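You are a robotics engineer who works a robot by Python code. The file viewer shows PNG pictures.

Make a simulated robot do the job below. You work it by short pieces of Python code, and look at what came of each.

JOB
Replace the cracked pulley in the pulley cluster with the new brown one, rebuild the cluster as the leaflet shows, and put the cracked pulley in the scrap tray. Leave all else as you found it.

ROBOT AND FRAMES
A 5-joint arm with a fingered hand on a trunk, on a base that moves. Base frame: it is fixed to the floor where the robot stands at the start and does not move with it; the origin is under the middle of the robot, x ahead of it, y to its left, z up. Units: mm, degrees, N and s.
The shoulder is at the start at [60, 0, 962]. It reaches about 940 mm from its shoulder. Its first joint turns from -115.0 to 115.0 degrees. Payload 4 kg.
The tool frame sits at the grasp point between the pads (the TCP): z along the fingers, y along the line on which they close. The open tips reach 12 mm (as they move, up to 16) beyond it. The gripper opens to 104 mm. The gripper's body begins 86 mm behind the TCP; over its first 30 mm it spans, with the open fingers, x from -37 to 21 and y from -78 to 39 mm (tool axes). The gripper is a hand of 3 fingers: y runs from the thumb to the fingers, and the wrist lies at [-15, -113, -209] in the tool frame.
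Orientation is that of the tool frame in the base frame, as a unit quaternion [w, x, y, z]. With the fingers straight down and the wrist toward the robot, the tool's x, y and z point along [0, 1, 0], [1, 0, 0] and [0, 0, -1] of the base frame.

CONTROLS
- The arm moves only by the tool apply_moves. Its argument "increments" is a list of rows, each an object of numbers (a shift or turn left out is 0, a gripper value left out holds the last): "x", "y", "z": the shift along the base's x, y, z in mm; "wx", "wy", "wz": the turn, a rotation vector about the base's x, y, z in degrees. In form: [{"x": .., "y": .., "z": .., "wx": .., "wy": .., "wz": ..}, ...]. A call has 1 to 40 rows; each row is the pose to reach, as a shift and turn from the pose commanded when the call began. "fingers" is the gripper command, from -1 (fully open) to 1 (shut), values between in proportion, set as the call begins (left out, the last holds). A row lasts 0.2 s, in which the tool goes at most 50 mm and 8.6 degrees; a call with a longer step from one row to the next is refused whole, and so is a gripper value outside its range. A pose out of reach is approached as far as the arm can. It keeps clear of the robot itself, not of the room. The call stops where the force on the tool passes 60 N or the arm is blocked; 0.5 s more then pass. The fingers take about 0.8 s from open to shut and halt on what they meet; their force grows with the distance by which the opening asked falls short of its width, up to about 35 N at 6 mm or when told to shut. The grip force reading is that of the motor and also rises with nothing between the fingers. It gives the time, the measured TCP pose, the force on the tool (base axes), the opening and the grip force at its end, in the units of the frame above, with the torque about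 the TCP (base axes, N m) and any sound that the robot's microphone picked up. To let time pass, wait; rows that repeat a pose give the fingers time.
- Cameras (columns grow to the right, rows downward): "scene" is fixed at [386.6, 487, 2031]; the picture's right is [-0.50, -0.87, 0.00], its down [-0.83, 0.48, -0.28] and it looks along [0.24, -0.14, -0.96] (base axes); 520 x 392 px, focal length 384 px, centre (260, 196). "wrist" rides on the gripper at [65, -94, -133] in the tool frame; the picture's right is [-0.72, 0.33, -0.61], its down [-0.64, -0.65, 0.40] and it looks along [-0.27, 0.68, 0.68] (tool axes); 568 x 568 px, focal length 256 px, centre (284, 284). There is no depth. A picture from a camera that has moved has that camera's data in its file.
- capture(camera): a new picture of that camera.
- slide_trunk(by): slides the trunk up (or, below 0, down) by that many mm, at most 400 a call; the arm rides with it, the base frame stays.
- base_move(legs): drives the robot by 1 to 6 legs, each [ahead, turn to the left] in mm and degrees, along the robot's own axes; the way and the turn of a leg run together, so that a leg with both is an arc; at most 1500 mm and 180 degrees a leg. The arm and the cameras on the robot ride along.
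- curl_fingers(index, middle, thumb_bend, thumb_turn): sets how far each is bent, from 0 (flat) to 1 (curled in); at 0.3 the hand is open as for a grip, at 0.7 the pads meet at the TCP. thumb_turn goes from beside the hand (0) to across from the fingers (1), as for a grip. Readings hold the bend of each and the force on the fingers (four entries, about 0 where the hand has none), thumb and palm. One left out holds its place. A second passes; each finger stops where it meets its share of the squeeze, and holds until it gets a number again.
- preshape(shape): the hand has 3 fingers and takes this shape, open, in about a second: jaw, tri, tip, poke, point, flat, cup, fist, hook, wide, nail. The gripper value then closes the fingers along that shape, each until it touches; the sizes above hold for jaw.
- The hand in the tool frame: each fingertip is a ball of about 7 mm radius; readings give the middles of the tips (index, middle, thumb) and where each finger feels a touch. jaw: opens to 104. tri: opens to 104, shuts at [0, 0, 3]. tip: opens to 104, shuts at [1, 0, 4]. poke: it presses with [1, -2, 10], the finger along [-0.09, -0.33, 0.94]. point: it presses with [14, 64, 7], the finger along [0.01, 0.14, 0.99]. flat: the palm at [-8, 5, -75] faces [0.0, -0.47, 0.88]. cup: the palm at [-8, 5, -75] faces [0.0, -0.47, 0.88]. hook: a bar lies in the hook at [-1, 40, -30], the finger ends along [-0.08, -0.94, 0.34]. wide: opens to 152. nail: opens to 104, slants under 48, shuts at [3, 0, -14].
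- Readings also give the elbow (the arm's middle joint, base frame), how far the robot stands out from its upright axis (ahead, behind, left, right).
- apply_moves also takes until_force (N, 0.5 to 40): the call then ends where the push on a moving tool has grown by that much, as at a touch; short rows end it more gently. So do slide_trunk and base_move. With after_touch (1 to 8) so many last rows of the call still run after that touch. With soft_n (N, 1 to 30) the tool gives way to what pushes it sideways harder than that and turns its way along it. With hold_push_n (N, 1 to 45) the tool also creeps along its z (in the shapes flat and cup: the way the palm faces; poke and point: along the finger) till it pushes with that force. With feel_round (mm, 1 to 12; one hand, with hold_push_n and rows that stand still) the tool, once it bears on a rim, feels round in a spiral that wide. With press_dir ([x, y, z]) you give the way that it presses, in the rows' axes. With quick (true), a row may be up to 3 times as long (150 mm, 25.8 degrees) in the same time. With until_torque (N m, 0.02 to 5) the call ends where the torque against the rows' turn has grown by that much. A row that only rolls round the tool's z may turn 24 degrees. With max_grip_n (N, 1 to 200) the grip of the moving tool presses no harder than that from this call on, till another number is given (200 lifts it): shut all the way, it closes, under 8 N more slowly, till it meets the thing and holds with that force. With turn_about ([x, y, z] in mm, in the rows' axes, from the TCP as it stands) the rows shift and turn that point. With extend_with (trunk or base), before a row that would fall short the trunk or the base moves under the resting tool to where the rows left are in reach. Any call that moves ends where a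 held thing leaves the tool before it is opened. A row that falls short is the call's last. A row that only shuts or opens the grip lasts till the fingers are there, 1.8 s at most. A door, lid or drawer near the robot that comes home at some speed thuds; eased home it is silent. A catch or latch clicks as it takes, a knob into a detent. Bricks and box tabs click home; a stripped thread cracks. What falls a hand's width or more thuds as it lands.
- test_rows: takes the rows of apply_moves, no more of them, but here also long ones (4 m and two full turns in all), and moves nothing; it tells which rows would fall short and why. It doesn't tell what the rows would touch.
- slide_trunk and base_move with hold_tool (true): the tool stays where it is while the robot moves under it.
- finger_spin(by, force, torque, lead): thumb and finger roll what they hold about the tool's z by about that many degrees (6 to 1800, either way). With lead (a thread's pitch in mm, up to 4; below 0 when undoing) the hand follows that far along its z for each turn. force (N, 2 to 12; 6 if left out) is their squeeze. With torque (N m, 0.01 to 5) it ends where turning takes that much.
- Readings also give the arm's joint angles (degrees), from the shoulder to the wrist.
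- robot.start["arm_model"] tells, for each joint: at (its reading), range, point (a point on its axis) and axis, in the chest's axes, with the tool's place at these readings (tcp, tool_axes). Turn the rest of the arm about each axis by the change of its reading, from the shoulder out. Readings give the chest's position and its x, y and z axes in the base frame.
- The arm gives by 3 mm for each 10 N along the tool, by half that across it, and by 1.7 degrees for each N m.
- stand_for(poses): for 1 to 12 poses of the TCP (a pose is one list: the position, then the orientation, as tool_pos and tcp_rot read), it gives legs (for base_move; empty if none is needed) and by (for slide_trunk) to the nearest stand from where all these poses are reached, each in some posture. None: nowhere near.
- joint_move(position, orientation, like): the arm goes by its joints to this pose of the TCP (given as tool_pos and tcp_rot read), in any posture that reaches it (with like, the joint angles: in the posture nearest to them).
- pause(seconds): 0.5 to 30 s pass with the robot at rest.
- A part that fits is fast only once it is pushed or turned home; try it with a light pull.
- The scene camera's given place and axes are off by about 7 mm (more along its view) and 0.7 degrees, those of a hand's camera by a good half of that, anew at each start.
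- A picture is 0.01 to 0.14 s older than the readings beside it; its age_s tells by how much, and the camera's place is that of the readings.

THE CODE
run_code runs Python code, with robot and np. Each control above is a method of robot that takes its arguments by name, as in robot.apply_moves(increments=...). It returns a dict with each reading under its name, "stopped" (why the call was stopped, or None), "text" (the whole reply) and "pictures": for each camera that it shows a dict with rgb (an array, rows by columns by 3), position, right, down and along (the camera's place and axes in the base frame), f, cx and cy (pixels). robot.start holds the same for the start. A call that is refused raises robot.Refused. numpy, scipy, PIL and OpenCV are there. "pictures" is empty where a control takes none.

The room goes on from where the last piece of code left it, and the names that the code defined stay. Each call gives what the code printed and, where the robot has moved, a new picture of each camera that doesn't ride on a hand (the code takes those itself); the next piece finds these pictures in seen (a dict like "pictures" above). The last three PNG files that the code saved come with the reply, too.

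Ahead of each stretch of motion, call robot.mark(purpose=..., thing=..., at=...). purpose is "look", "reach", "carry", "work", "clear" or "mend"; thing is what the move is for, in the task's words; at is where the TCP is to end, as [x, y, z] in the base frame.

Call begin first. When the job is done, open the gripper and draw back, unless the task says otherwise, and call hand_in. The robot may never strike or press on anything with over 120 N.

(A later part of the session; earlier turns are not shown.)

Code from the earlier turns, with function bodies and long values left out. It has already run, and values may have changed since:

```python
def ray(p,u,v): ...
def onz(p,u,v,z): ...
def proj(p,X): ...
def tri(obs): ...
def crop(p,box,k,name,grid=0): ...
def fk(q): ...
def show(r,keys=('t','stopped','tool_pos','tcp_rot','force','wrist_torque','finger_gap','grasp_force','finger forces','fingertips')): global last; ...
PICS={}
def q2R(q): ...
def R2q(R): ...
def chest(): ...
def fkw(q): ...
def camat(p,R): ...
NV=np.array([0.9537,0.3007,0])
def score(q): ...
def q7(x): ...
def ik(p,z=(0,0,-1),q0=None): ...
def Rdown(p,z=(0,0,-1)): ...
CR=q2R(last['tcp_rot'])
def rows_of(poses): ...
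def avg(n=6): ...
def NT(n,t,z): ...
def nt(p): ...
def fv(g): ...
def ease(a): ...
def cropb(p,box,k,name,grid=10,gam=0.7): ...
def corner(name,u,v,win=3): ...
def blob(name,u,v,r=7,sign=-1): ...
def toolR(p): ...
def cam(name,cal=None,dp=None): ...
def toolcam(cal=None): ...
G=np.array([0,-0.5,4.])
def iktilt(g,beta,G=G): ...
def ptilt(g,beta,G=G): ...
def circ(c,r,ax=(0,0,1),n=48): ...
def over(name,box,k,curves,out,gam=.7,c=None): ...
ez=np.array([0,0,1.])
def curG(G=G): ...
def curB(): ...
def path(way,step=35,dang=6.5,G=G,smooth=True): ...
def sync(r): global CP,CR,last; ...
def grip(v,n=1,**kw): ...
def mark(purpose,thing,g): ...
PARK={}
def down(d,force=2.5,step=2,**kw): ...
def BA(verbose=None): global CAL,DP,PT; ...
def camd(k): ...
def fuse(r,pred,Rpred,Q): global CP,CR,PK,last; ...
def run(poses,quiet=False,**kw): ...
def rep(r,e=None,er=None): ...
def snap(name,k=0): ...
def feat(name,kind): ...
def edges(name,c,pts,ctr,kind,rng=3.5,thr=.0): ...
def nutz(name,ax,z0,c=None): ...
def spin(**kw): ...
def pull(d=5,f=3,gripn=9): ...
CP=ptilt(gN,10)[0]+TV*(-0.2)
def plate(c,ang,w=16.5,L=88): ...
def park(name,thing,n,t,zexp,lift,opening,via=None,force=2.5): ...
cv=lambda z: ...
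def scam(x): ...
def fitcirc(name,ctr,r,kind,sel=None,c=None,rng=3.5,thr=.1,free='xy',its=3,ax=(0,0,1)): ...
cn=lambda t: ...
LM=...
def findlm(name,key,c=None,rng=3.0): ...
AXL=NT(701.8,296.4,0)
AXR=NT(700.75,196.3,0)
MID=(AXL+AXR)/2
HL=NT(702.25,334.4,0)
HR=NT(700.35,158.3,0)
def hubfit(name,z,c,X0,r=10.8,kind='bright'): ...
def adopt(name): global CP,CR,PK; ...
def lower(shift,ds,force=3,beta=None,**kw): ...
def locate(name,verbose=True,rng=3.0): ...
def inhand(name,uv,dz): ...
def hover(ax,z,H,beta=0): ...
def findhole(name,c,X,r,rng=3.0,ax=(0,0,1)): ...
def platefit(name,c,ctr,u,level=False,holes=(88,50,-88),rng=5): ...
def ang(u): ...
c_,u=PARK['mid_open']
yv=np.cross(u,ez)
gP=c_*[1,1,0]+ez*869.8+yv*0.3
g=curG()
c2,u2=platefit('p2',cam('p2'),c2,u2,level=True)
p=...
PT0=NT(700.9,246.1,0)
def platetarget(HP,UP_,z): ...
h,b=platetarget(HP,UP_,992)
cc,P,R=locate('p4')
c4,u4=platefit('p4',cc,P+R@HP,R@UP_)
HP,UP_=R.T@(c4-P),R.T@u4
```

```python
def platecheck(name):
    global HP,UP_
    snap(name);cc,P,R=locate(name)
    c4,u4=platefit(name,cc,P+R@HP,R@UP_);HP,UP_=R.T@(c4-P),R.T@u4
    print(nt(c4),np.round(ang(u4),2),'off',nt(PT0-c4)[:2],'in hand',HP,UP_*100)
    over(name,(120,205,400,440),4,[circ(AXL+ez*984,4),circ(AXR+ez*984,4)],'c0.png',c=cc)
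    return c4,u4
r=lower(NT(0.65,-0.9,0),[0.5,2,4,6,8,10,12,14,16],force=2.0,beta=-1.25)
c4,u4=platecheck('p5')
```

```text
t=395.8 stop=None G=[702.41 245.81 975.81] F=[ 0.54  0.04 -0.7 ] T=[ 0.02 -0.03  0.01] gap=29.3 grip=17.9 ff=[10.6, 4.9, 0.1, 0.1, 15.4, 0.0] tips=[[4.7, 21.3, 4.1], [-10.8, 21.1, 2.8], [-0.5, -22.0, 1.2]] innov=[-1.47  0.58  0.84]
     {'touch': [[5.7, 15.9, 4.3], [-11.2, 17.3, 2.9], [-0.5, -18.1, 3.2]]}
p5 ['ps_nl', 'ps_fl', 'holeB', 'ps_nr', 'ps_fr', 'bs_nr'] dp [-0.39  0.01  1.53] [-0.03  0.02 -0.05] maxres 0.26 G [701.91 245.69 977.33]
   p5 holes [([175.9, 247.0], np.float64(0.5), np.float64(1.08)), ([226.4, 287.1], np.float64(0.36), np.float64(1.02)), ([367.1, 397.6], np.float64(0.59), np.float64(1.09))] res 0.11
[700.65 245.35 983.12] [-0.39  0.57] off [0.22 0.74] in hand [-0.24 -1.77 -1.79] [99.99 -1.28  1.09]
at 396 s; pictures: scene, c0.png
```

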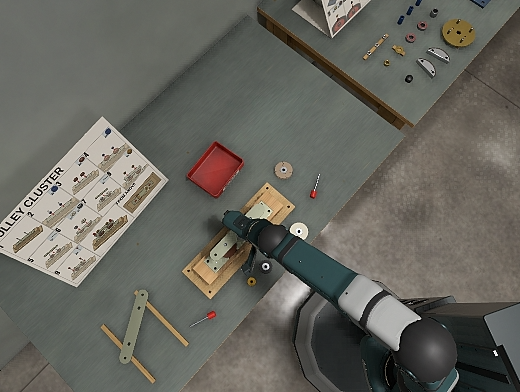

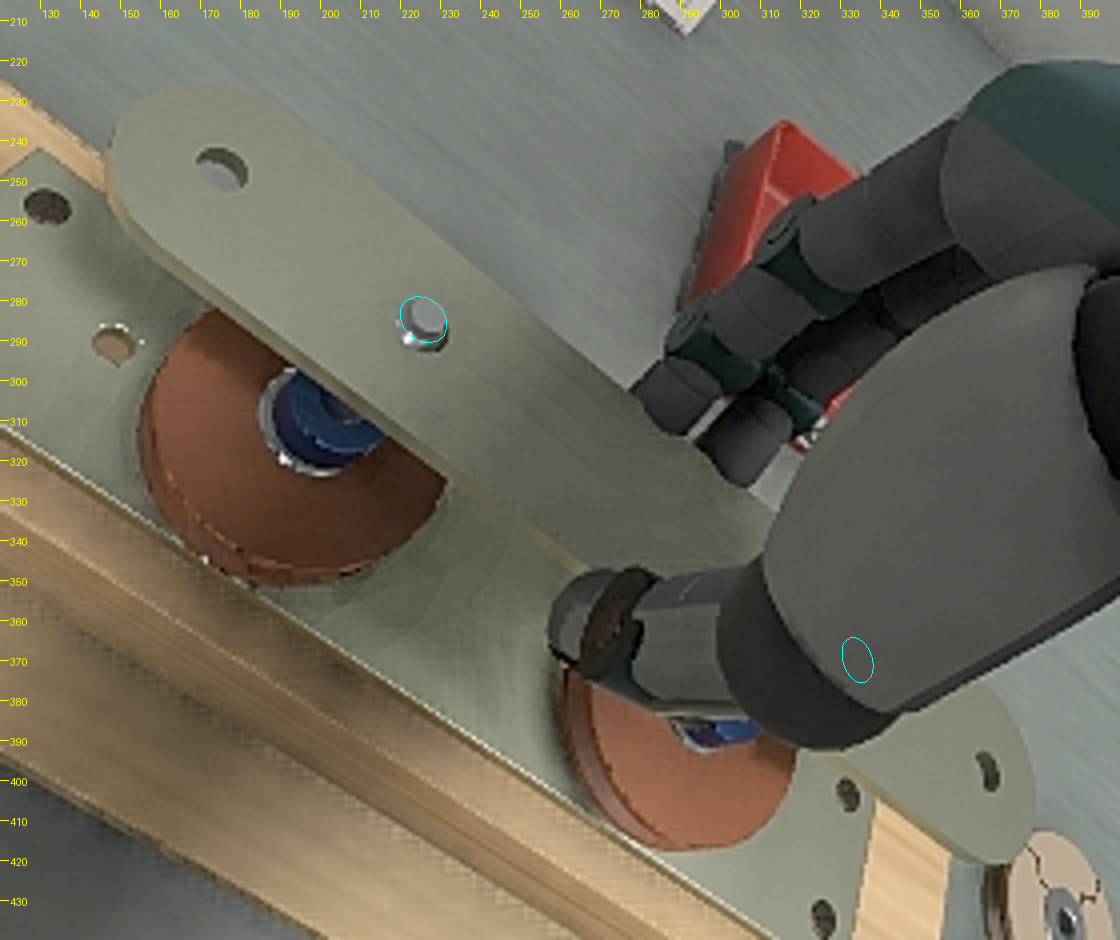

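```python
r=lower(NT(0.2,0.4,0),[4,8,12,16,20,24,27,29,31,33,35],force=3.5,beta=-1.25)
c4,u4=platecheck('p6')
if c4[2]<955.5:
    mark('clear','middle plate',curG())
    grip(fv(54));c4,u4=platecheck('p7')
```

```text
t=398.4 stop=stopped in row 11: the force on the tool changed by as much as was ask G=[701.78 246.21 944.11] F=[-5.73  0.44 -5.6 ] T=[ 0.    0.07 -0.04] gap=20.2 grip=17.2 ff=[8.4, 0.0, 0.0, 0.1, 14.0, 0.0] tips=[[4.7, 13.1, 2.1], [-9.7, 11.9, 1.4], [1.1, -15.8, 2.6]] innov=[-3.28  0.14  3.29]
     {'touch': [[5.8, 18.2, -9.7], None, [1.1, -14.8, 1.5]]}
p6 ['ps_nl', 'ps_fl', 'holeB', 'ps_nr', 'bs_nr'] dp [-1.87  0.43  0.53] [-0.04  0.03 -0.07] maxres 0.15 G [699.73 246.48 944.6 ]
   p6 holes [([181.4, 238.3], np.float64(0.55), np.float64(1.22)), ([232.5, 280.5], np.float64(0.41), np.float64(1.07)), ([376.6, 393.7], np.float64(0.53), np.float64(1.02))] res 0.61
[700.17 246.3  958.51] [-0.18  0.31] off [ 0.7  -0.21] in hand [ 0.14 -0.12 -9.91] [99.97 -1.59  1.64]
at 398 s; pictures: scene, c0.png
```

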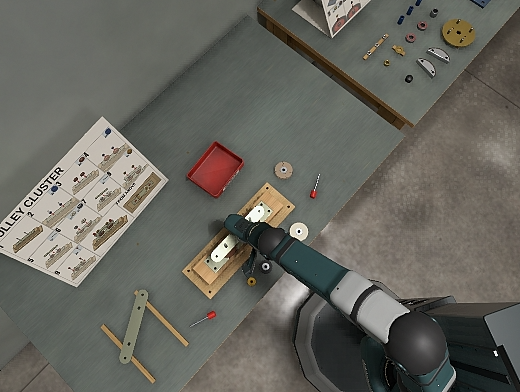

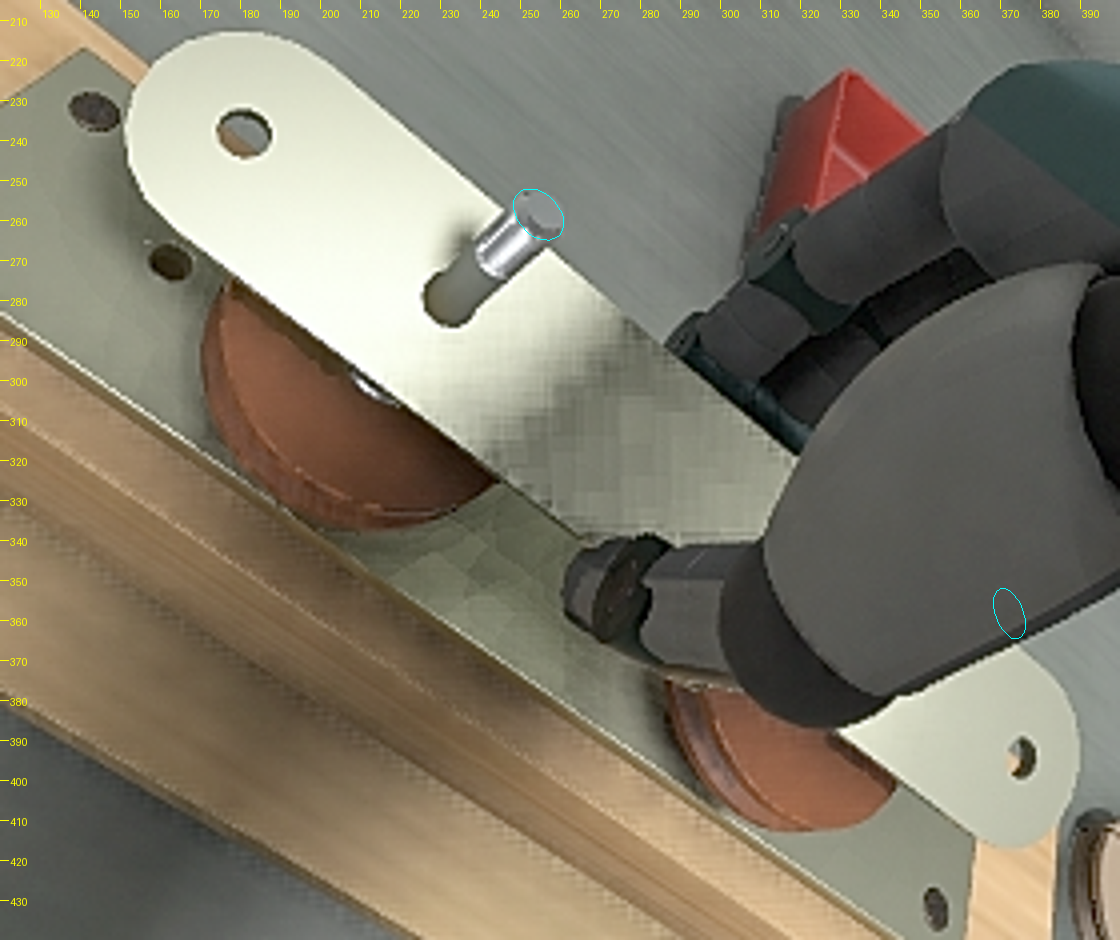

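```python
mark('clear','middle plate',curG())
r=run([(CP,CR)]*2,fingers=fv(60))
HP=np.array([0,0,-5.]);c4,u4=platecheck('p7')
```

```text
t=400.8 stop=None G=[701.14 246.34 943.91] F=[-0.23  0.28 -0.5 ] T=[-0.02  0.05  0.  ] gap=60.6 grip=0.0 ff=[0.1, 0.1, 0.0, 0.0, 0.1, 0.0] tips=[[6.7, 36.4, 4.3], [-10.6, 37.0, 3.9], [-0.5, -38.0, 2.7]] innov=[-2.95  0.6  -0.41]
     {'mean force': [-0.47, 0.49, -0.5]}
p7 ['ps_nl', 'ps_fl', 'holeB', 'ps_nr', 'bs_nr'] dp [-1.97  0.03 -0.25] [-0.06  0.06 -0.15] maxres 0.18 G [698.81 246.02 943.59]
   p7 holes [([181.1, 238.7], np.float64(0.65), np.float64(1.09)), ([231.8, 279.0], np.float64(0.39), np.float64(1.03)), ([372.7, 392.1], np.float64(0.63), np.float64(1.13))] res 0.11
[701.38 246.36 954.29] [-0.64  0.29] off [-0.51 -0.27] in hand [ 0.63  1.97 -6.72] [99.98 -1.    1.64]
at 401 s; pictures: scene, c0.png
```

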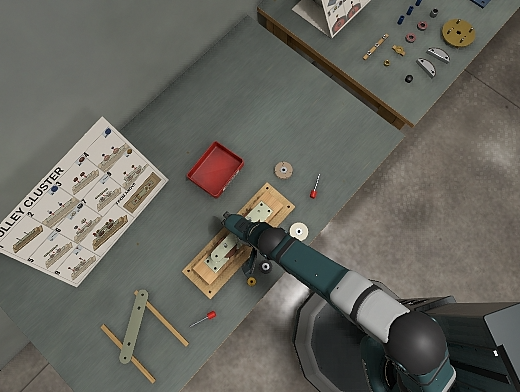

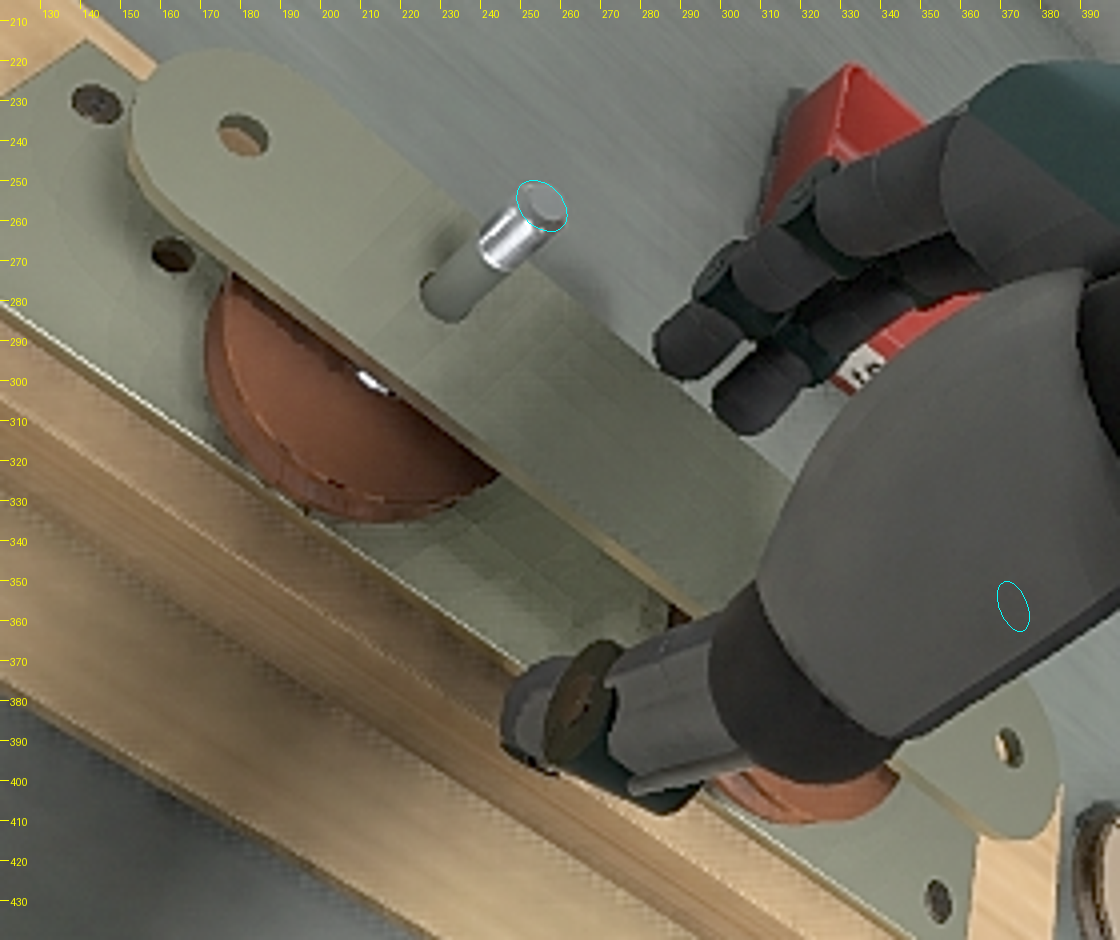

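```python
PK=np.eye(3)*2
def parkpos(name,uv,z,r,kind):
    cc,P,R=locate(name,rng=5);X=onz(cc,*uv,z);c_,r_,n_,m_=hubfit(name,z,cc,X,r,kind);print('   ',nt(X),nt(c_),round(r_,2),n_,round(m_,2));return c_*[1,1,0]
BK=parkpos('black_open',(282,332),875.3,10.9,'bright');WH=parkpos('white_open',(282.3,333.5),875.3,10.8,'dark')
mark('reach','black pulley',BK+ez*869)
r=run(path([(MID+ez*1000,0),(NT(620,252,985),0),(BK+ez*930,0),(BK+ez*885,0)],step=42),fingers=fv(60))
snap('k0');cc,P,R=locate('k0',rng=5);c_=hubfit('k0',875.3,cc,BK)[0];print(nt(c_),'rel',nt(c_-(P+R@G)))
over('k0',(200,280,345,420),7,[circ(c_,10.9),circ(c_-ez,20)],'c0.png',c=cc)
```

```text
black_open ['ps_nl', 'ps_fl', 'bs_nl'] dp [ 0.65 -0.14 -0.38] [ 0.02  0.01 -0.05] maxres 0.1 G [586.96 255.84 868.99]
    [584.35 257.43 875.3 ] [584.84 257.38 875.3 ] 10.95 73 0.19
white_open ['ps_nr', 'ps_fr'] dp [-1.65  0.01  0.88] [ 0.   -0.03  0.03] maxres 0.3 G [580.15 109.19 869.67]
    [577.59 110.66 875.3 ] [577.96 110.48 875.3 ] 11.24 71 0.17
t=403.0 stop=None G=[585.96 257.18 886.44] F=[-0.05  0.85 -0.5 ] T=[ 0.01 -0.01 -0.02] gap=60.6 grip=0.1 ff=[0.1, 0.1, 0.0, 0.0, 0.0, 0.0] tips=[[6.7, 36.4, 4.3], [-10.6, 37.0, 3.9], [-0.5, -38.0, 2.7]] innov=[ 1.53 -0.29  2.  ]
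k0 ['ps_nl', 'ps_fl', 'bs_nl', 'bs_nr'] dp [-0.19 -0.13  1.3 ] [ 0.08 -0.06 -0.06] maxres 0.2 G [585.91 257.09 887.83]
[584.79 257.24 875.3 ] rel [ -1.12   0.15 -12.53]
at 403 s; pictures: scene, c0.png
```

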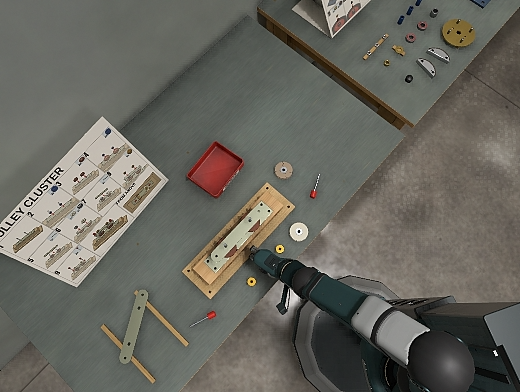

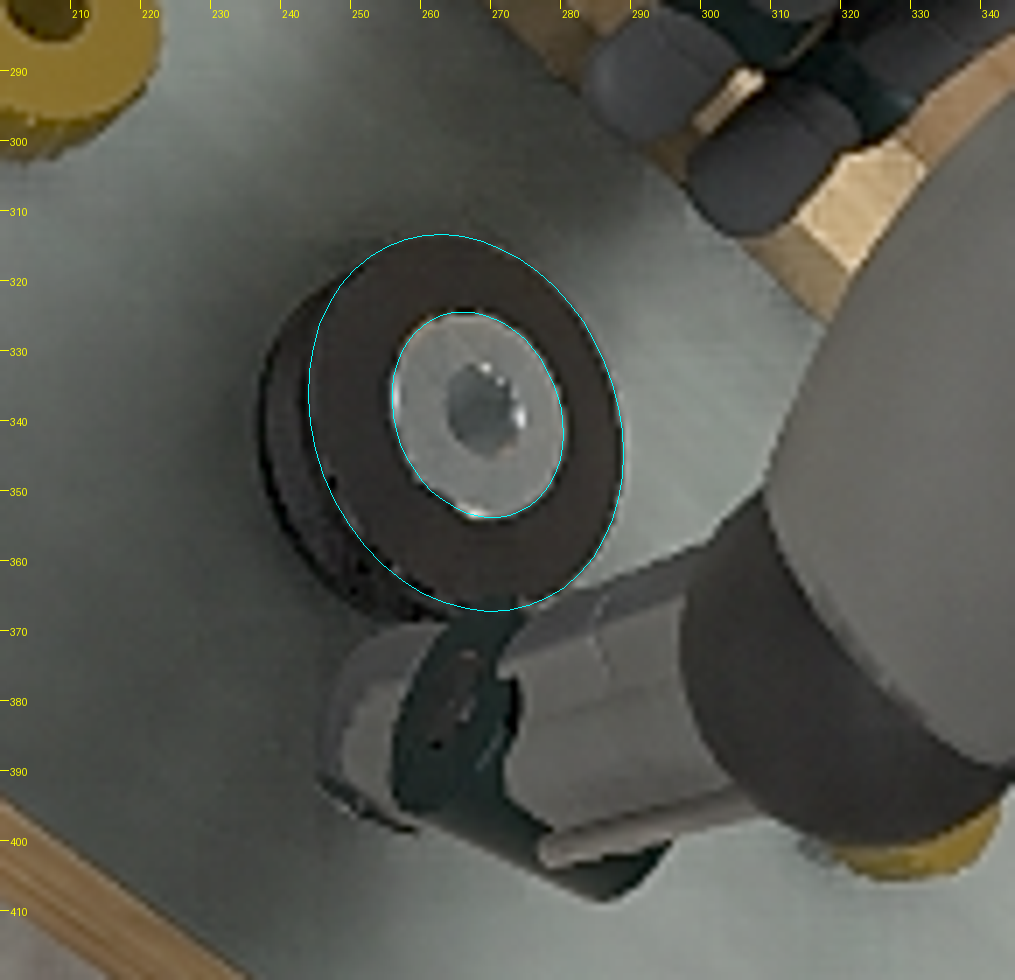

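```python
g=curG();dz=(P+R@G)[2]-869.0
r=run([ptilt(g-ez*d,0) for d in np.linspace(0,dz,5)[1:]],until_force=4)
r=grip(1,max_grip_n=12,n=5)
snap('k1');cc,P,R=locate('k1',rng=5);c_=hubfit('k1',875.3,cc,P+R@G)[0];H=R.T@(c_-P);print('in hand',H)
mark('carry','black pulley',AXL+ez*961)
g=curG();h=hover(AXL,997,H)
r=run(path([(g+ez*70,0),(NT(620,275,1020),0),(h+ez*28,0),(h,0)],step=42))
snap('k2');cc,P,R=locate('k2');c_=hubfit('k2',(P+R@H)[2],cc,P+R@H)[0];H=R.T@(c_-P);print('in hand',H,'off',nt(AXL-c_)[:2])
over('k2',(220,280,345,400),7,[circ(c_,10.9),circ(c_-ez,20),circ(c_-13*ez,20),circ(AXL+ez*984,4)],'c0.png',c=cc)
```

```text
t=404.2 stop=None G=[585.84 257.02 868.24] F=[0.35 0.1  0.1 ] T=[ 0.01  0.02 -0.05] gap=60.6 grip=0.2 ff=[0.0, 0.1, 0.0, 0.1, 0.1, 0.0] tips=[[6.7, 36.4, 4.3], [-10.6, 37.0, 3.9], [-0.5, -38.0, 2.7]] innov=[-0.31 -0.38  1.49]
t=406.6 stop=None G=[585.8  256.95 868.66] F=[0.28 0.23 0.5 ] T=[-0.01 -0.02 -0.02] gap=31.6 grip=11.8 ff=[7.3, 4.0, 0.0, 0.1, 11.2, 0.0] tips=[[5.6, 23.5, 3.7], [-11.3, 20.9, 3.5], [0.4, -26.1, 2.7]] innov=[-0.18 -0.22  1.35]
     {'mean force': [0.18, -0.25, 0.27], 'touch': [[5.7, 19.4, 4.2], [-8.7, 16.7, 3.7], [0.8, -19.7, 2.6]]}
k1 ['ps_nl', 'ps_fl', 'bs_nl'] dp [0.04 0.07 1.15] [ 0.01 -0.04 -0.02] maxres 0.19 G [585.93 256.98 869.9 ]
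in hand [ 0.69 -1.3  -1.41]
t=408.9 stop=None G=[703.37 295.71 996.91] F=[ 0.38 -1.8  -0.1 ] T=[0.01 0.01 0.  ] gap=31.5 grip=12.0 ff=[7.2, 3.6, 0.0, 0.0, 10.8, 0.0] tips=[[5.6, 23.5, 3.7], [-11.3, 20.9, 3.5], [0.4, -26.1, 2.7]] innov=[ 2.5  -0.25 -0.3 ]
     {'touch': [[5.6, 19.9, 3.9], [-7.8, 16.5, 3.9], [0.5, -19.9, 3.3]]}
k2 ['ps_nl', 'ps_fl', 'bs_nl', 'bs_fl', 'ps_nr', 'bs_nr'] dp [1.02 0.07 0.98] [-0.01  0.04 -0.15] maxres 0.11 G [704.14 295.51 997.82]
in hand [ 0.85 -1.32 -1.41] off [-1.49  0.11]
at 409 s; pictures: scene, c0.png
```

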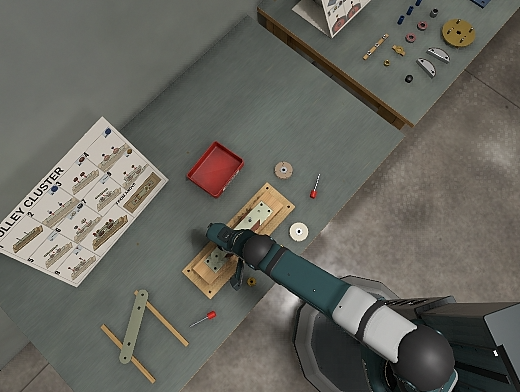

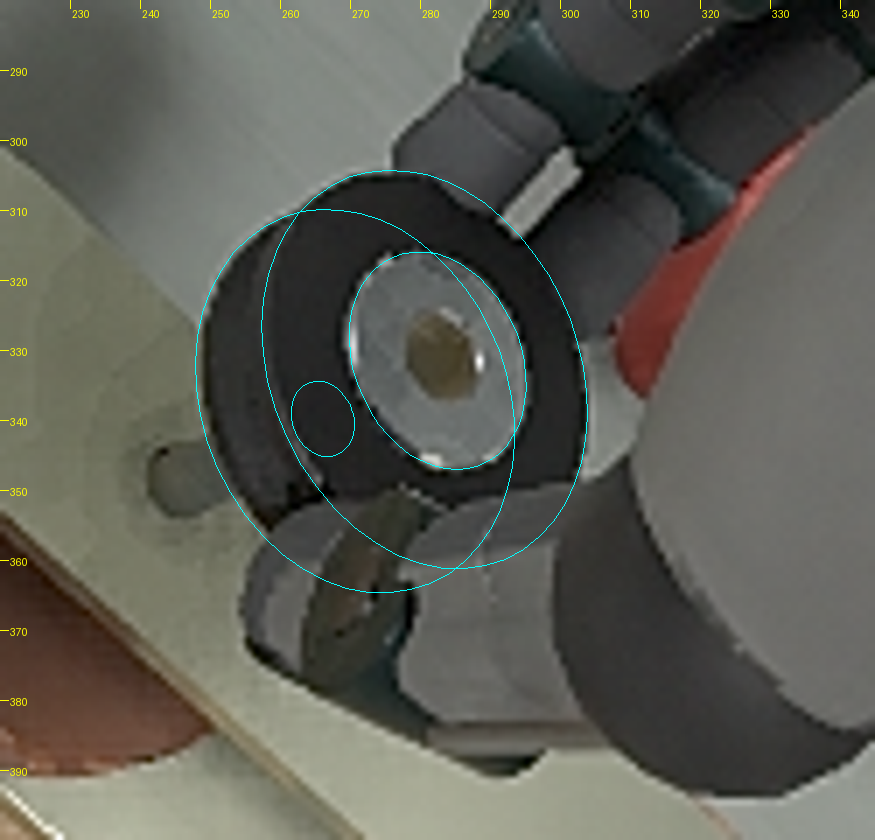

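```python
r=lower(NT(-1.2,0.2,0),[0.5,2,4,6,8,11,15,20,25,30,33,35,37,39],force=2.5,beta=0)
snap('k3');cc,P,R=locate('k3');c_=hubfit('k3',(P+R@H)[2],cc,P+R@H)[0];print('hub',nt(c_),'off',nt(AXL-c_)[:2])
over('k3',(220,280,345,400),7,[circ(AXL+ez*967.6,10.9),circ(AXL+ez*984,4)],'c0.png',c=cc)
```

```text
t=410.5 stop=stopped in row 6: the force on the tool changed by as much as was aske G=[703.07 295.78 992.78] F=[ 0.67 -0.21  1.4 ] T=[ 0.02  0.   -0.01] gap=31.5 grip=12.5 ff=[7.5, 4.1, 0.1, 0.1, 11.0, 0.0] tips=[[5.6, 23.5, 3.7], [-11.3, 20.9, 3.5], [0.4, -26.1, 2.7]] innov=[ 0.36  0.03 34.89]
     {'touch': [[5.6, 19.3, 4.8], [-8.4, 17.1, 3.8], [0.9, -19.9, 2.7]]}
k3 ['ps_nl', 'ps_fl', 'holeB', 'bs_nl', 'bs_fl', 'ps_nr', 'bs_nr', 'bs_fr'] dp [-0.87  0.4   0.34] [ 0.    0.07 -0.12] maxres 1.25 G [701.92 296.02 992.98]
hub [701.11 296.84 998.39] off [ 0.67 -0.45]
at 410 s; pictures: scene, c0.png
```

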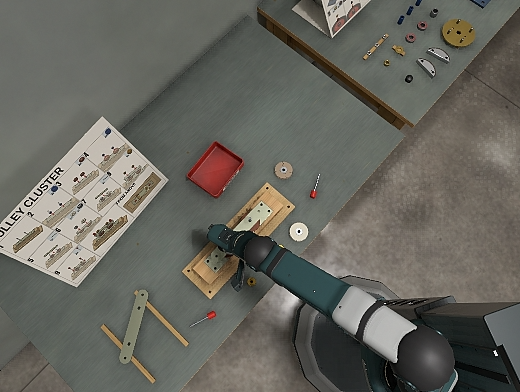

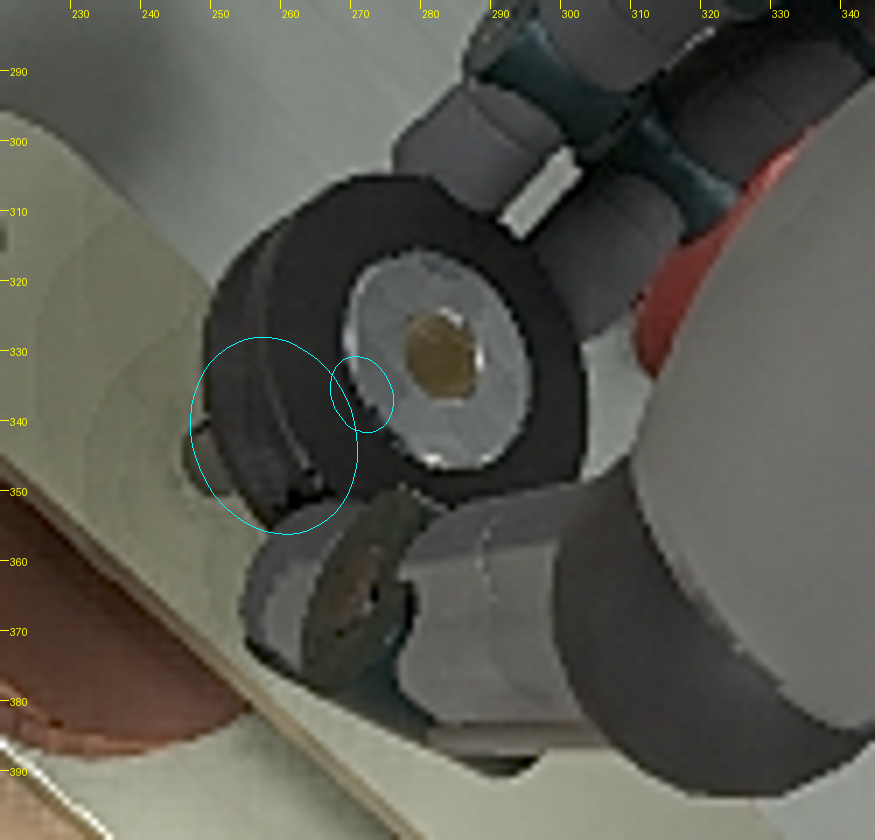

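```python
del LM['bs_fr']
r=lower(NT(0.6,-0.4,0),[0,0.7,2,4,7,11,15,20,25,28,30,32,34],force=4,beta=0)
snap('k4');cc,P,R=locate('k4');c_=hubfit('k4',(P+R@H)[2],cc,P+R@H)[0];print('hub',nt(c_),'off',nt(AXL-c_)[:2])
over('k4',(220,280,345,400),7,[circ(AXL+ez*967.6,10.9),circ(AXL+ez*984,4)],'c0.png',c=cc)
```

```text
t=412.8 stop=stopped in row 9: the force on the tool changed by as much as was aske G=[703.35 295.79 979.7 ] F=[-0.63 -0.33 -0.6 ] T=[ 0.02 -0.05  0.  ] gap=31.9 grip=11.4 ff=[7.8, 4.3, 0.0, 0.0, 11.1, 0.1] tips=[[5.6, 23.5, 3.7], [-11.3, 20.9, 3.5], [0.4, -26.1, 2.7]] innov=[-0.16  0.98 20.92]
     {'touch': [[4.3, 17.8, 3.5], [-8.4, 17.2, 4.7], [0.8, -21.2, 2.8]]}
k4 ['ps_nl', 'ps_fl', 'holeB', 'bs_nl', 'bs_fl', 'ps_nr', 'bs_nr'] dp [-0.31  0.18 -0.48] [-0.01  0.06 -0.1 ] maxres 0.2 G [702.79 295.8  979.1 ]
hub [701.65 296.61 984.51] off [ 0.12 -0.22]
at 413 s; pictures: scene, c0.png
```

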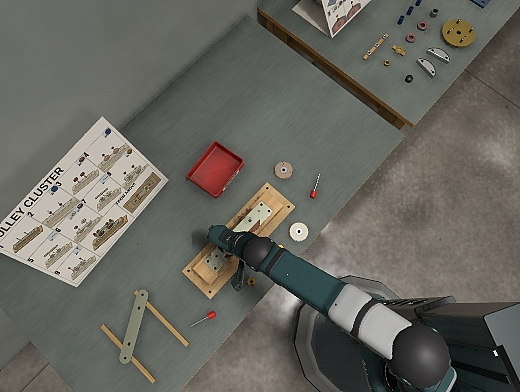

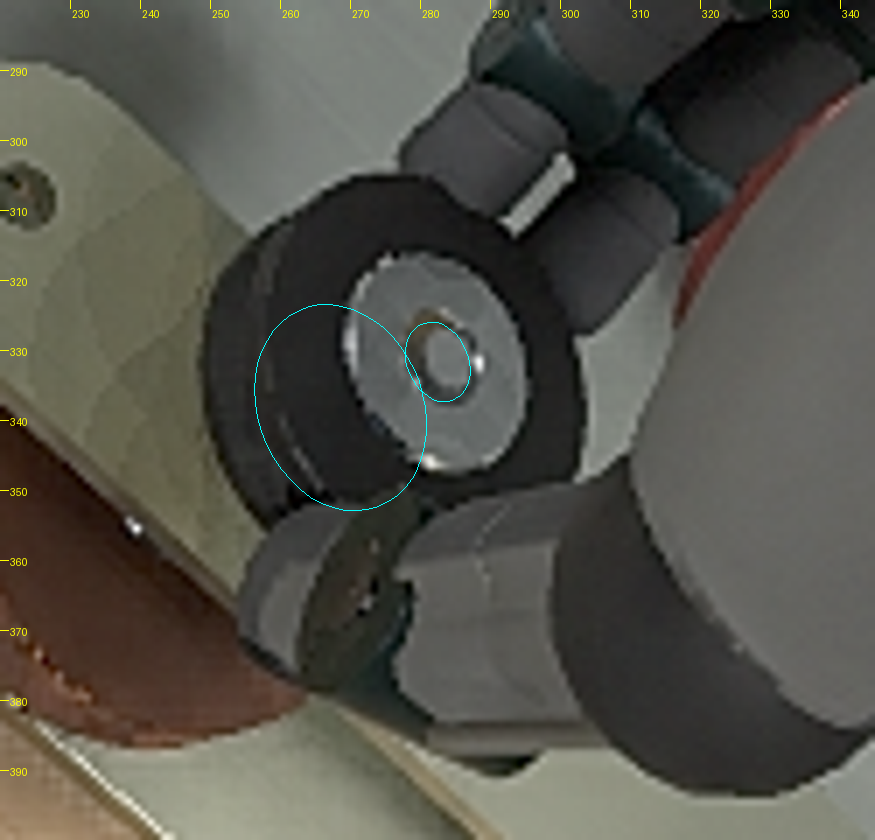

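```python
r=lower(NT(-0.2,-0.1,0),[1,2.5,5,8,11,14,16,18,20],force=4,beta=0)
snap('k5');cc,P,R=locate('k5');c_=hubfit('k5',(P+R@H)[2],cc,P+R@H)[0];print('hub',nt(c_),'off',nt(AXL-c_)[:2])
over('k5',(220,280,345,400),7,[circ(AXL+ez*967.6,10.9),circ(AXL+ez*984,4)],'c0.png',c=cc)
```

```text
t=414.9 stop=None G=[703.07 295.5  959.75] F=[ 0.11 -0.98  2.9 ] T=[-0.03  0.04  0.01] gap=32.0 grip=11.9 ff=[8.0, 4.1, 0.0, 0.0, 11.3, 0.1] tips=[[5.6, 23.5, 3.7], [-11.3, 20.9, 3.5], [0.8, -26.0, 3.0]] innov=[-0.37 -0.99  0.1 ]
     {'touch': [[6.4, 18.6, 4.0], [-8.1, 15.6, 3.5], [2.4, -20.2, 3.1]]}
k5 ['ps_nl', 'ps_fl', 'holeB', 'bs_nl', 'bs_fl', 'ps_nr', 'bs_nr'] dp [-0.54 -0.19  1.27] [ 0.02 -0.   -0.1 ] maxres 0.33 G [702.46 295.18 961.02]
hub [701.85 296.36 966.43] off [-0.07  0.03]
at 415 s; pictures: scene, c0.png
```

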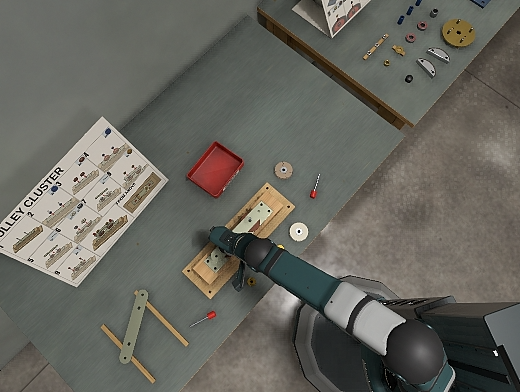

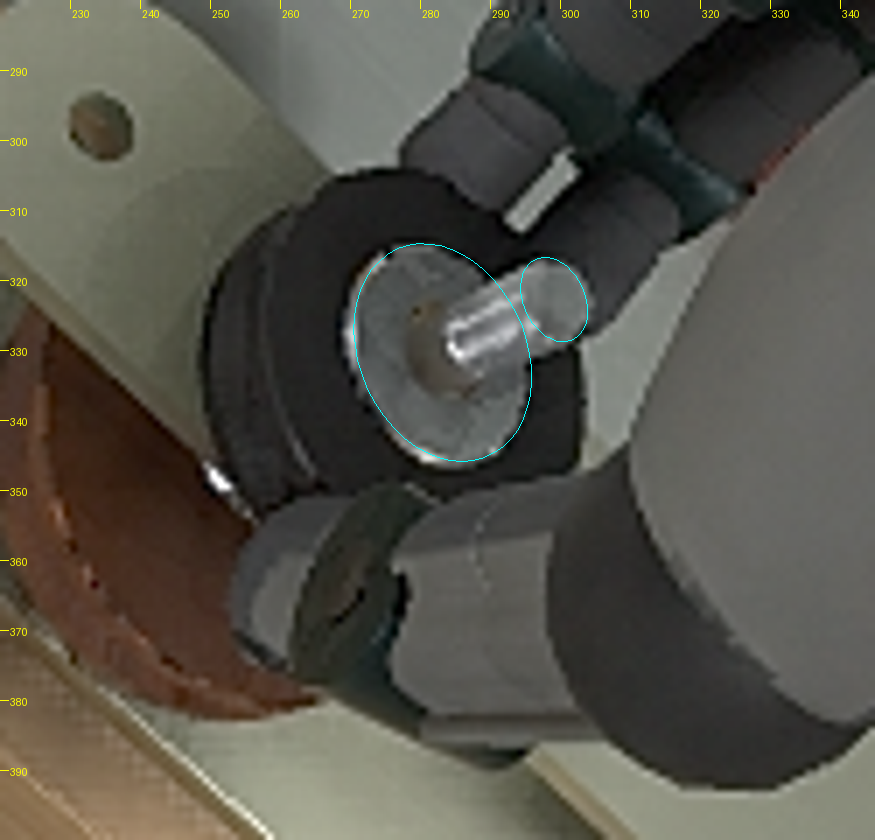

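```python
mark('clear','black pulley',curG())
grip(fv(60));snap('k6')
mark('reach','white pulley',WH+ez*869)
r=run(path([(AXL+ez*1015,0),(NT(625,200,1005),0),(WH+ez*935,0),(WH+ez*885,0)],step=42),fingers=fv(76))
snap('v0');cc,P,R=locate('v0',rng=5);c_=hubfit('v0',875.3,cc,WH,11.1,'dark')[0];print(nt(c_),'rel',nt(c_-(P+R@G)))
over('v0',(200,280,345,420),7,[circ(c_,10.9),circ(c_-ez,28)],'c0.png',c=cc)
```

```text
t=416.1 stop=None G=[702.81 295.42 959.42] F=[-0.46 -0.8  -0.8 ] T=[-0.   -0.01  0.02] gap=59.1 grip=0.1 ff=[0.0, 0.1, 0.0, 0.1, 0.0, 0.0] tips=[[4.9, 37.2, 3.9], [-10.5, 37.0, 4.3], [-0.4, -38.1, 2.6]] innov=[-1.44 -0.43 -0.95]
     {'mean force': [0.02, -0.22, 1.37]}
t=419.0 stop=None G=[577.64 110.42 884.62] F=[-0.01  0.32  0.3 ] T=[ 0.01  0.02 -0.03] gap=76.7 grip=0.0 ff=[0.1, 0.0, 0.0, 0.0, 0.0, 0.0] tips=[[6.1, 44.4, 4.7], [-10.3, 44.4, 3.6], [0.2, -45.7, 2.2]] innov=[-1.22 -0.22 -1.1 ]
v0 ['ps_nr', 'ps_fr'] dp [-2.2  -0.37 -0.27] [-0.    0.    0.02] maxres 0.17 G [575.46 110.07 884.35]
[578.34 110.47 875.3 ] rel [ 2.88  0.41 -9.05]
at 419 s; pictures: scene, c0.png
```

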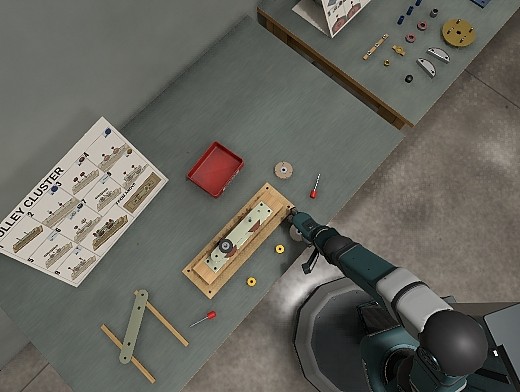

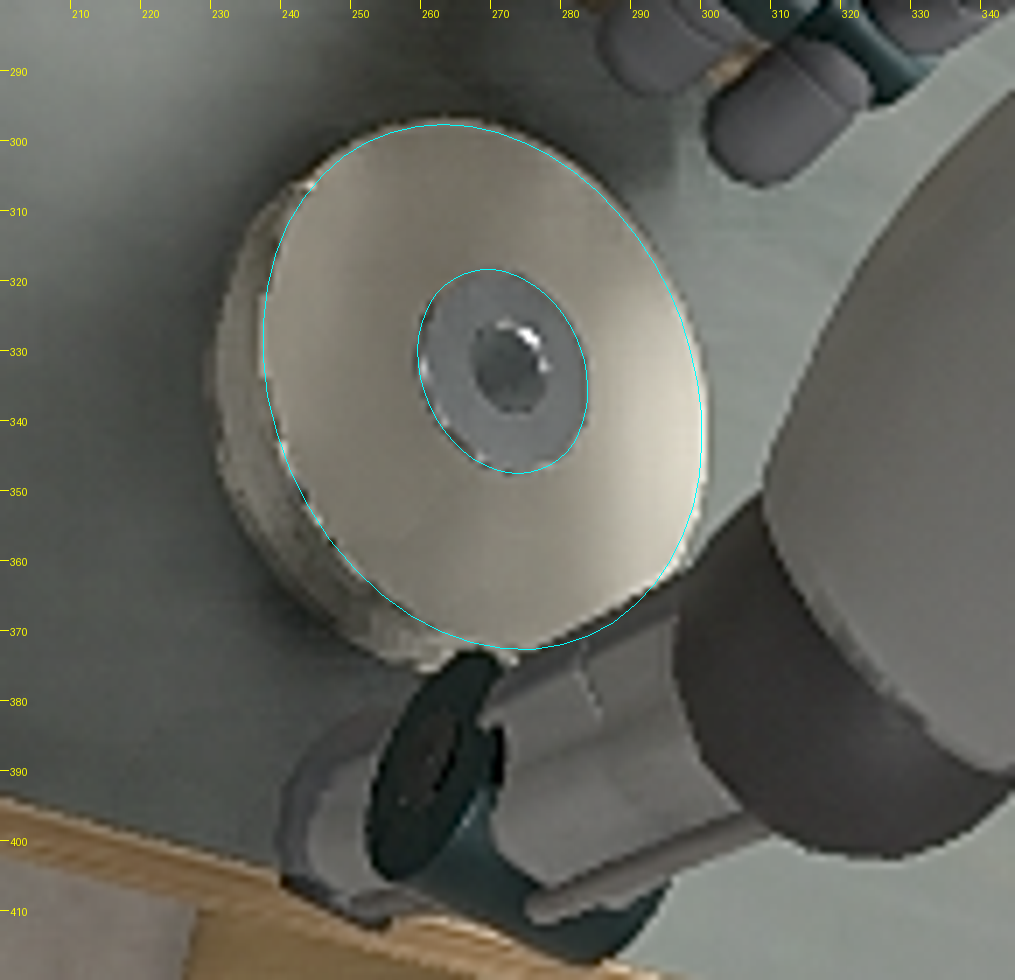

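```python
g=curG();dz=(P+R@G)[2]-869.0
r=run([ptilt(g+NV*2.8*min(1,d/8)-ez*d,0) for d in np.linspace(0,dz,5)[1:]],until_force=4)
r=grip(1,max_grip_n=12,n=5)
snap('v1');cc,P,R=locate('v1',rng=5);c_=hubfit('v1',875.3,cc,P+R@G,11.1,'dark')[0];H=R.T@(c_-P);print('in hand',H)
mark('carry','white pulley',AXR+ez*961)
H[2]=-2.0
g=curG();h=hover(AXR,996,H)
r=run(path([(g+ez*70,0),(NT(615,140,1020),0),(h+ez*28,0),(h,0)],step=42))
snap('v2');cc,P,R=locate('v2')
def whitefit(name,cc,X):
    a=fitcirc(name,X,11.0,'blue',c=cc,thr=.015,rng=3);a=fitcirc(name,a[0],11.0,'blue',c=cc,thr=.015,rng=2,free='xyr');print('   ',a[1:]);return a[0]
c_=whitefit('v2',cc,P+R@H);H=R.T@(c_-P);print('in hand',H,'off',nt(AXR-c_)[:2])
over('v2',(220,280,345,400),7,[circ(c_,10.9),circ(c_,4.7),circ(c_-ez,28),circ(c_-13*ez,28),circ(AXR+ez*984,4)],'c0.png',c=cc)
```

```text
t=420.2 stop=None G=[580.18 110.45 868.98] F=[ 0.1  -0.35 -0.1 ] T=[ 0.02 -0.01 -0.02] gap=76.7 grip=0.0 ff=[0.0, 0.0, 0.0, 0.1, 0.1, 0.1] tips=[[6.1, 44.4, 4.7], [-10.3, 44.4, 3.6], [0.2, -45.7, 2.2]] innov=[-1.18  0.2  -1.07]
t=422.2 stop=None G=[579.98 110.49 868.8 ] F=[-0.66 -0.11 -0.4 ] T=[-0.   -0.01  0.03] gap=48.7 grip=11.6 ff=[7.1, 4.4, 0.1, 0.1, 11.4, 0.0] tips=[[6.3, 29.6, 3.7], [-11.1, 28.9, 3.7], [-0.4, -34.9, 2.9]] innov=[-1.01  0.18 -0.78]
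     {'mean force': [0.14, -0.35, 0.14], 'touch': [[5.4, 26.1, 4.0], [-8.8, 24.3, 3.5], [-0.3, -30.2, 3.0]]}
v1 ['ps_nr', 'ps_fr'] dp [-1.64  0.11  0.3 ] [ 0.   -0.01  0.04] maxres 0.46 G [578.41 110.65 869.11]
in hand [-0.73 -2.68 -2.19]
t=424.6 stop=None G=[702.52 196.67 995.68] F=[ 0.29 -0.09  0.7 ] T=[ 0.03  0.   -0.03] gap=48.8 grip=11.9 ff=[7.0, 4.4, 0.0, 0.1, 11.3, 0.1] tips=[[6.3, 29.6, 3.7], [-11.1, 28.9, 3.7], [-0.4, -34.9, 2.9]] innov=[-1.74 -0.77 -1.2 ]
     {'touch': [[5.1, 26.3, 4.3], [-8.7, 25.4, 4.9], [0.2, -30.0, 2.8]]}
v2 ['ps_nl', 'ps_nr', 'bs_nr'] dp [-0.66 -0.78 -0.46] [-0.09  0.04 -0.04] maxres 0.2 G [701.64 195.64 995.22]
    (np.float64(10.908806445824805), 73, 0.24728586812704695)
in hand [-1.07 -2.43 -2.  ] off [1.08 1.56]
at 425 s; pictures: scene, c0.png
```

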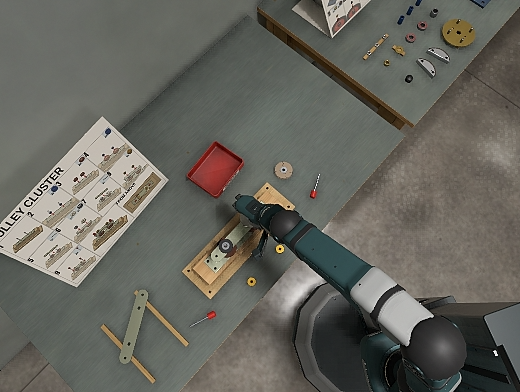

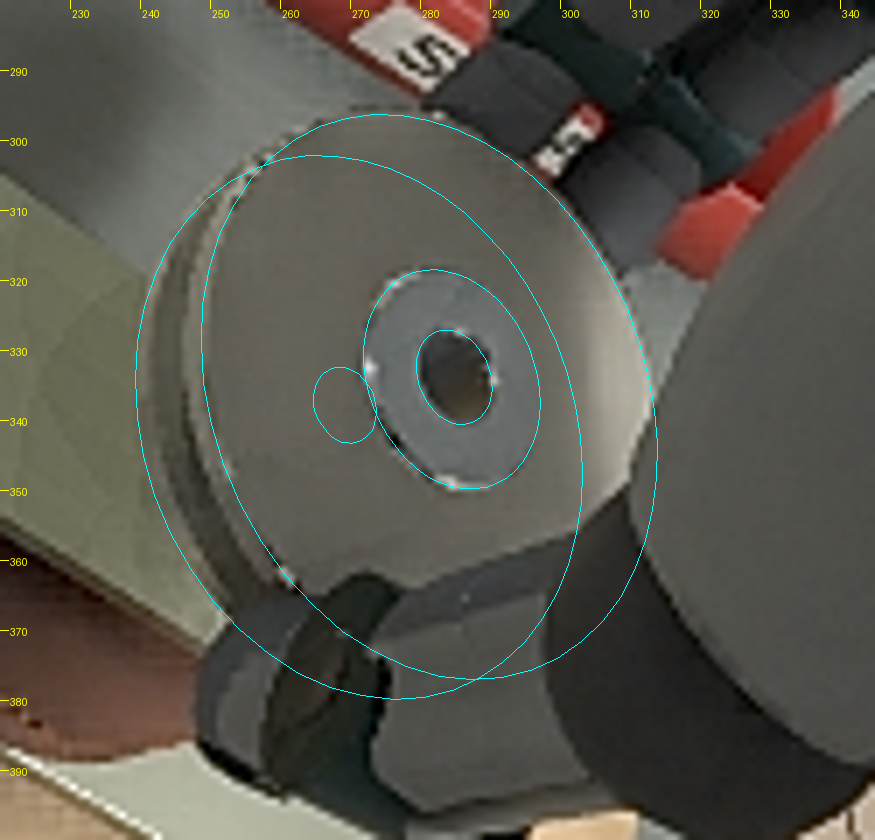

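```python
def corr(P,R,off):
    e=(P+R@G)-curG();return (off+0.7*e)*[1,1,0]
sh=corr(P,R,AXR-c_);print(nt(sh))
r=lower(sh,[0.5,2,4,6,8,11,15,20,25,30,32,34,36,38],force=4,beta=0)
snap('v3');cc,P,R=locate('v3');c_=whitefit('v3',cc,P+R@H);print('hub',nt(c_),'off',nt(AXR-c_)[:2])
over('v3',(220,280,345,400),7,[circ(AXR+ez*967.6,10.9),circ(AXR+ez*984,4)],'c0.png',c=cc)
```

```text
[ 0.46  0.85 -0.  ]
t=428.3 stop=stopped in row 14: the force on the tool changed by as much as was ask G=[703.13 197.47 961.09] F=[-0.01  0.32  0.5 ] T=[0.   0.   0.02] gap=48.4 grip=11.8 ff=[7.5, 4.7, 0.1, 0.0, 11.9, 0.1] tips=[[6.3, 29.6, 3.7], [-12.2, 29.5, 3.2], [-0.6, -35.0, 3.0]] innov=[0.81 0.07 3.42]
     {'touch': [[5.2, 25.1, 3.5], [-8.0, 25.5, 4.4], [-1.2, -30.3, 2.3]]}
v3 ['ps_nl', 'ps_nr', 'bs_nr'] dp [ 0.63 -0.03 -0.94] [-0.02  0.01 -0.08] maxres 0.09 G [703.61 197.27 960.15]
    (np.float64(10.792109956096759), 67, 0.25508402304573097)
hub [701.72 195.8  966.15] off [-0.99  0.5 ]
at 428 s; pictures: scene, c0.png
```

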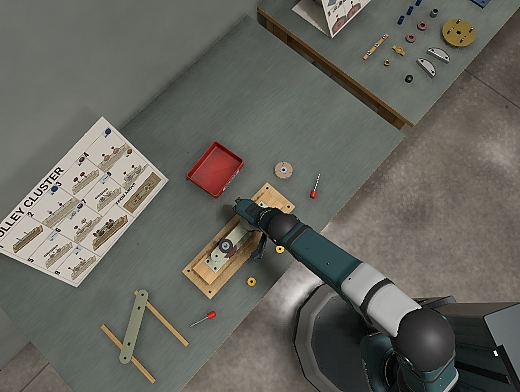

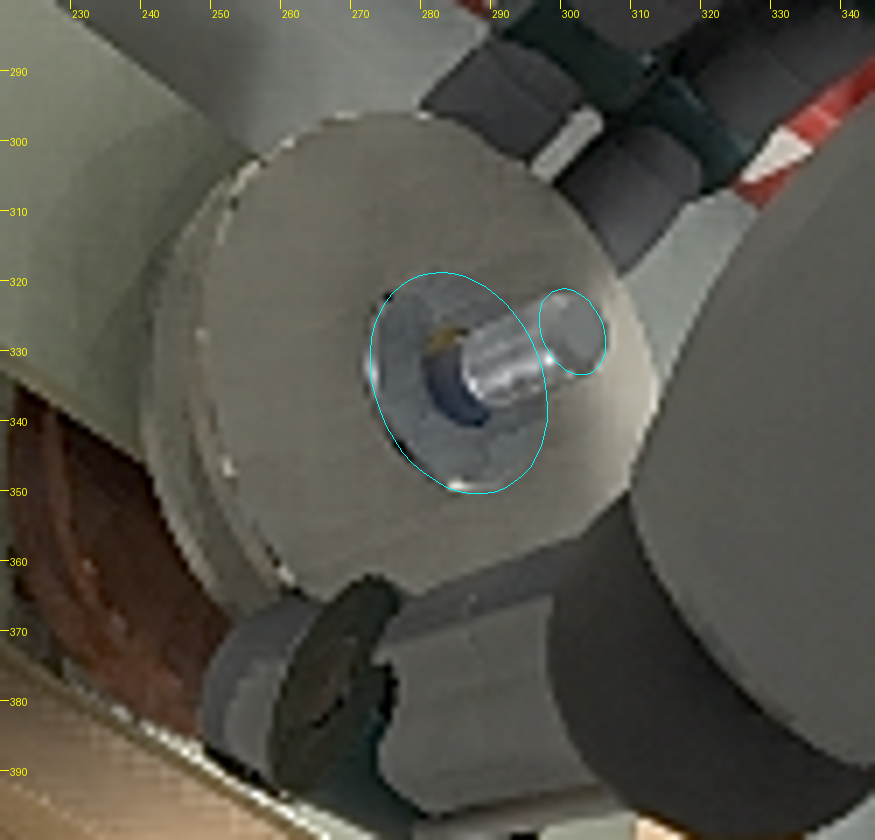

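```python
mark('clear','white pulley',curG())
grip(fv(74));snap('v4')
c_,u=PARK['top_open'];yv=np.cross(u,ez);gP=c_*[1,1,0]+ez*870.2+yv*0.8
mark('reach','top plate',gP)
r=run(path([(AXR+ez*1018,0),(NT(720,420,1015),0),(gP+ez*70,0),(gP+ez*12,0)],step=42),fingers=fv(70))
snap('t0');p=PICS['t0'];P,R=p['tool_pos'],p['R']
c2,u2=platefit('t0',cam('t0'),c_,u,level=True,rng=6);print(nt(c2),ang(u2),'in hand',R.T@(c2-P),R.T@u2*100)
over('t0',(120,205,400,440),4,plate(c2,ang(u2)[0],16),'c0.png')
```

```text
t=429.5 stop=None G=[703.26 197.5  960.84] F=[0.91 0.24 0.2 ] T=[0.01 0.01 0.02] gap=75.9 grip=0.0 ff=[0.0, 0.1, 0.0, 0.1, 0.0, 0.0] tips=[[6.6, 44.0, 3.3], [-10.8, 44.0, 3.8], [-0.4, -44.9, 2.9]] innov=[ 0.67  0.12 -0.49]
     {'mean force': [0.2, -0.13, 0.36]}
t=433.6 stop=None G=[752.83 632.66 881.84] F=[-0.51  0.05  0.  ] T=[-0.    0.02  0.02] gap=71.1 grip=0.0 ff=[0.0, 0.0, 0.0, 0.0, 0.1, 0.1] tips=[[5.6, 42.5, 3.6], [-10.2, 42.0, 3.8], [-0.1, -43.3, 3.2]] innov=[-1.54 -1.48 -0.7 ]
   t0 holes [([177.5, 248.2], np.float64(0.69), np.float64(1.1)), ([222.5, 286.5], np.float64(0.66), np.float64(1.04)), ([351.5, 396.6], np.float64(0.68), np.float64(1.13))] res 0.16
[756.48 635.51 873.61] (np.float64(30.492986727214802), np.float64(0.014231838309339847)) in hand [ 0.47  4.1  12.23] [99.96  2.97 -0.07]
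at 434 s; pictures: scene, c0.png
```

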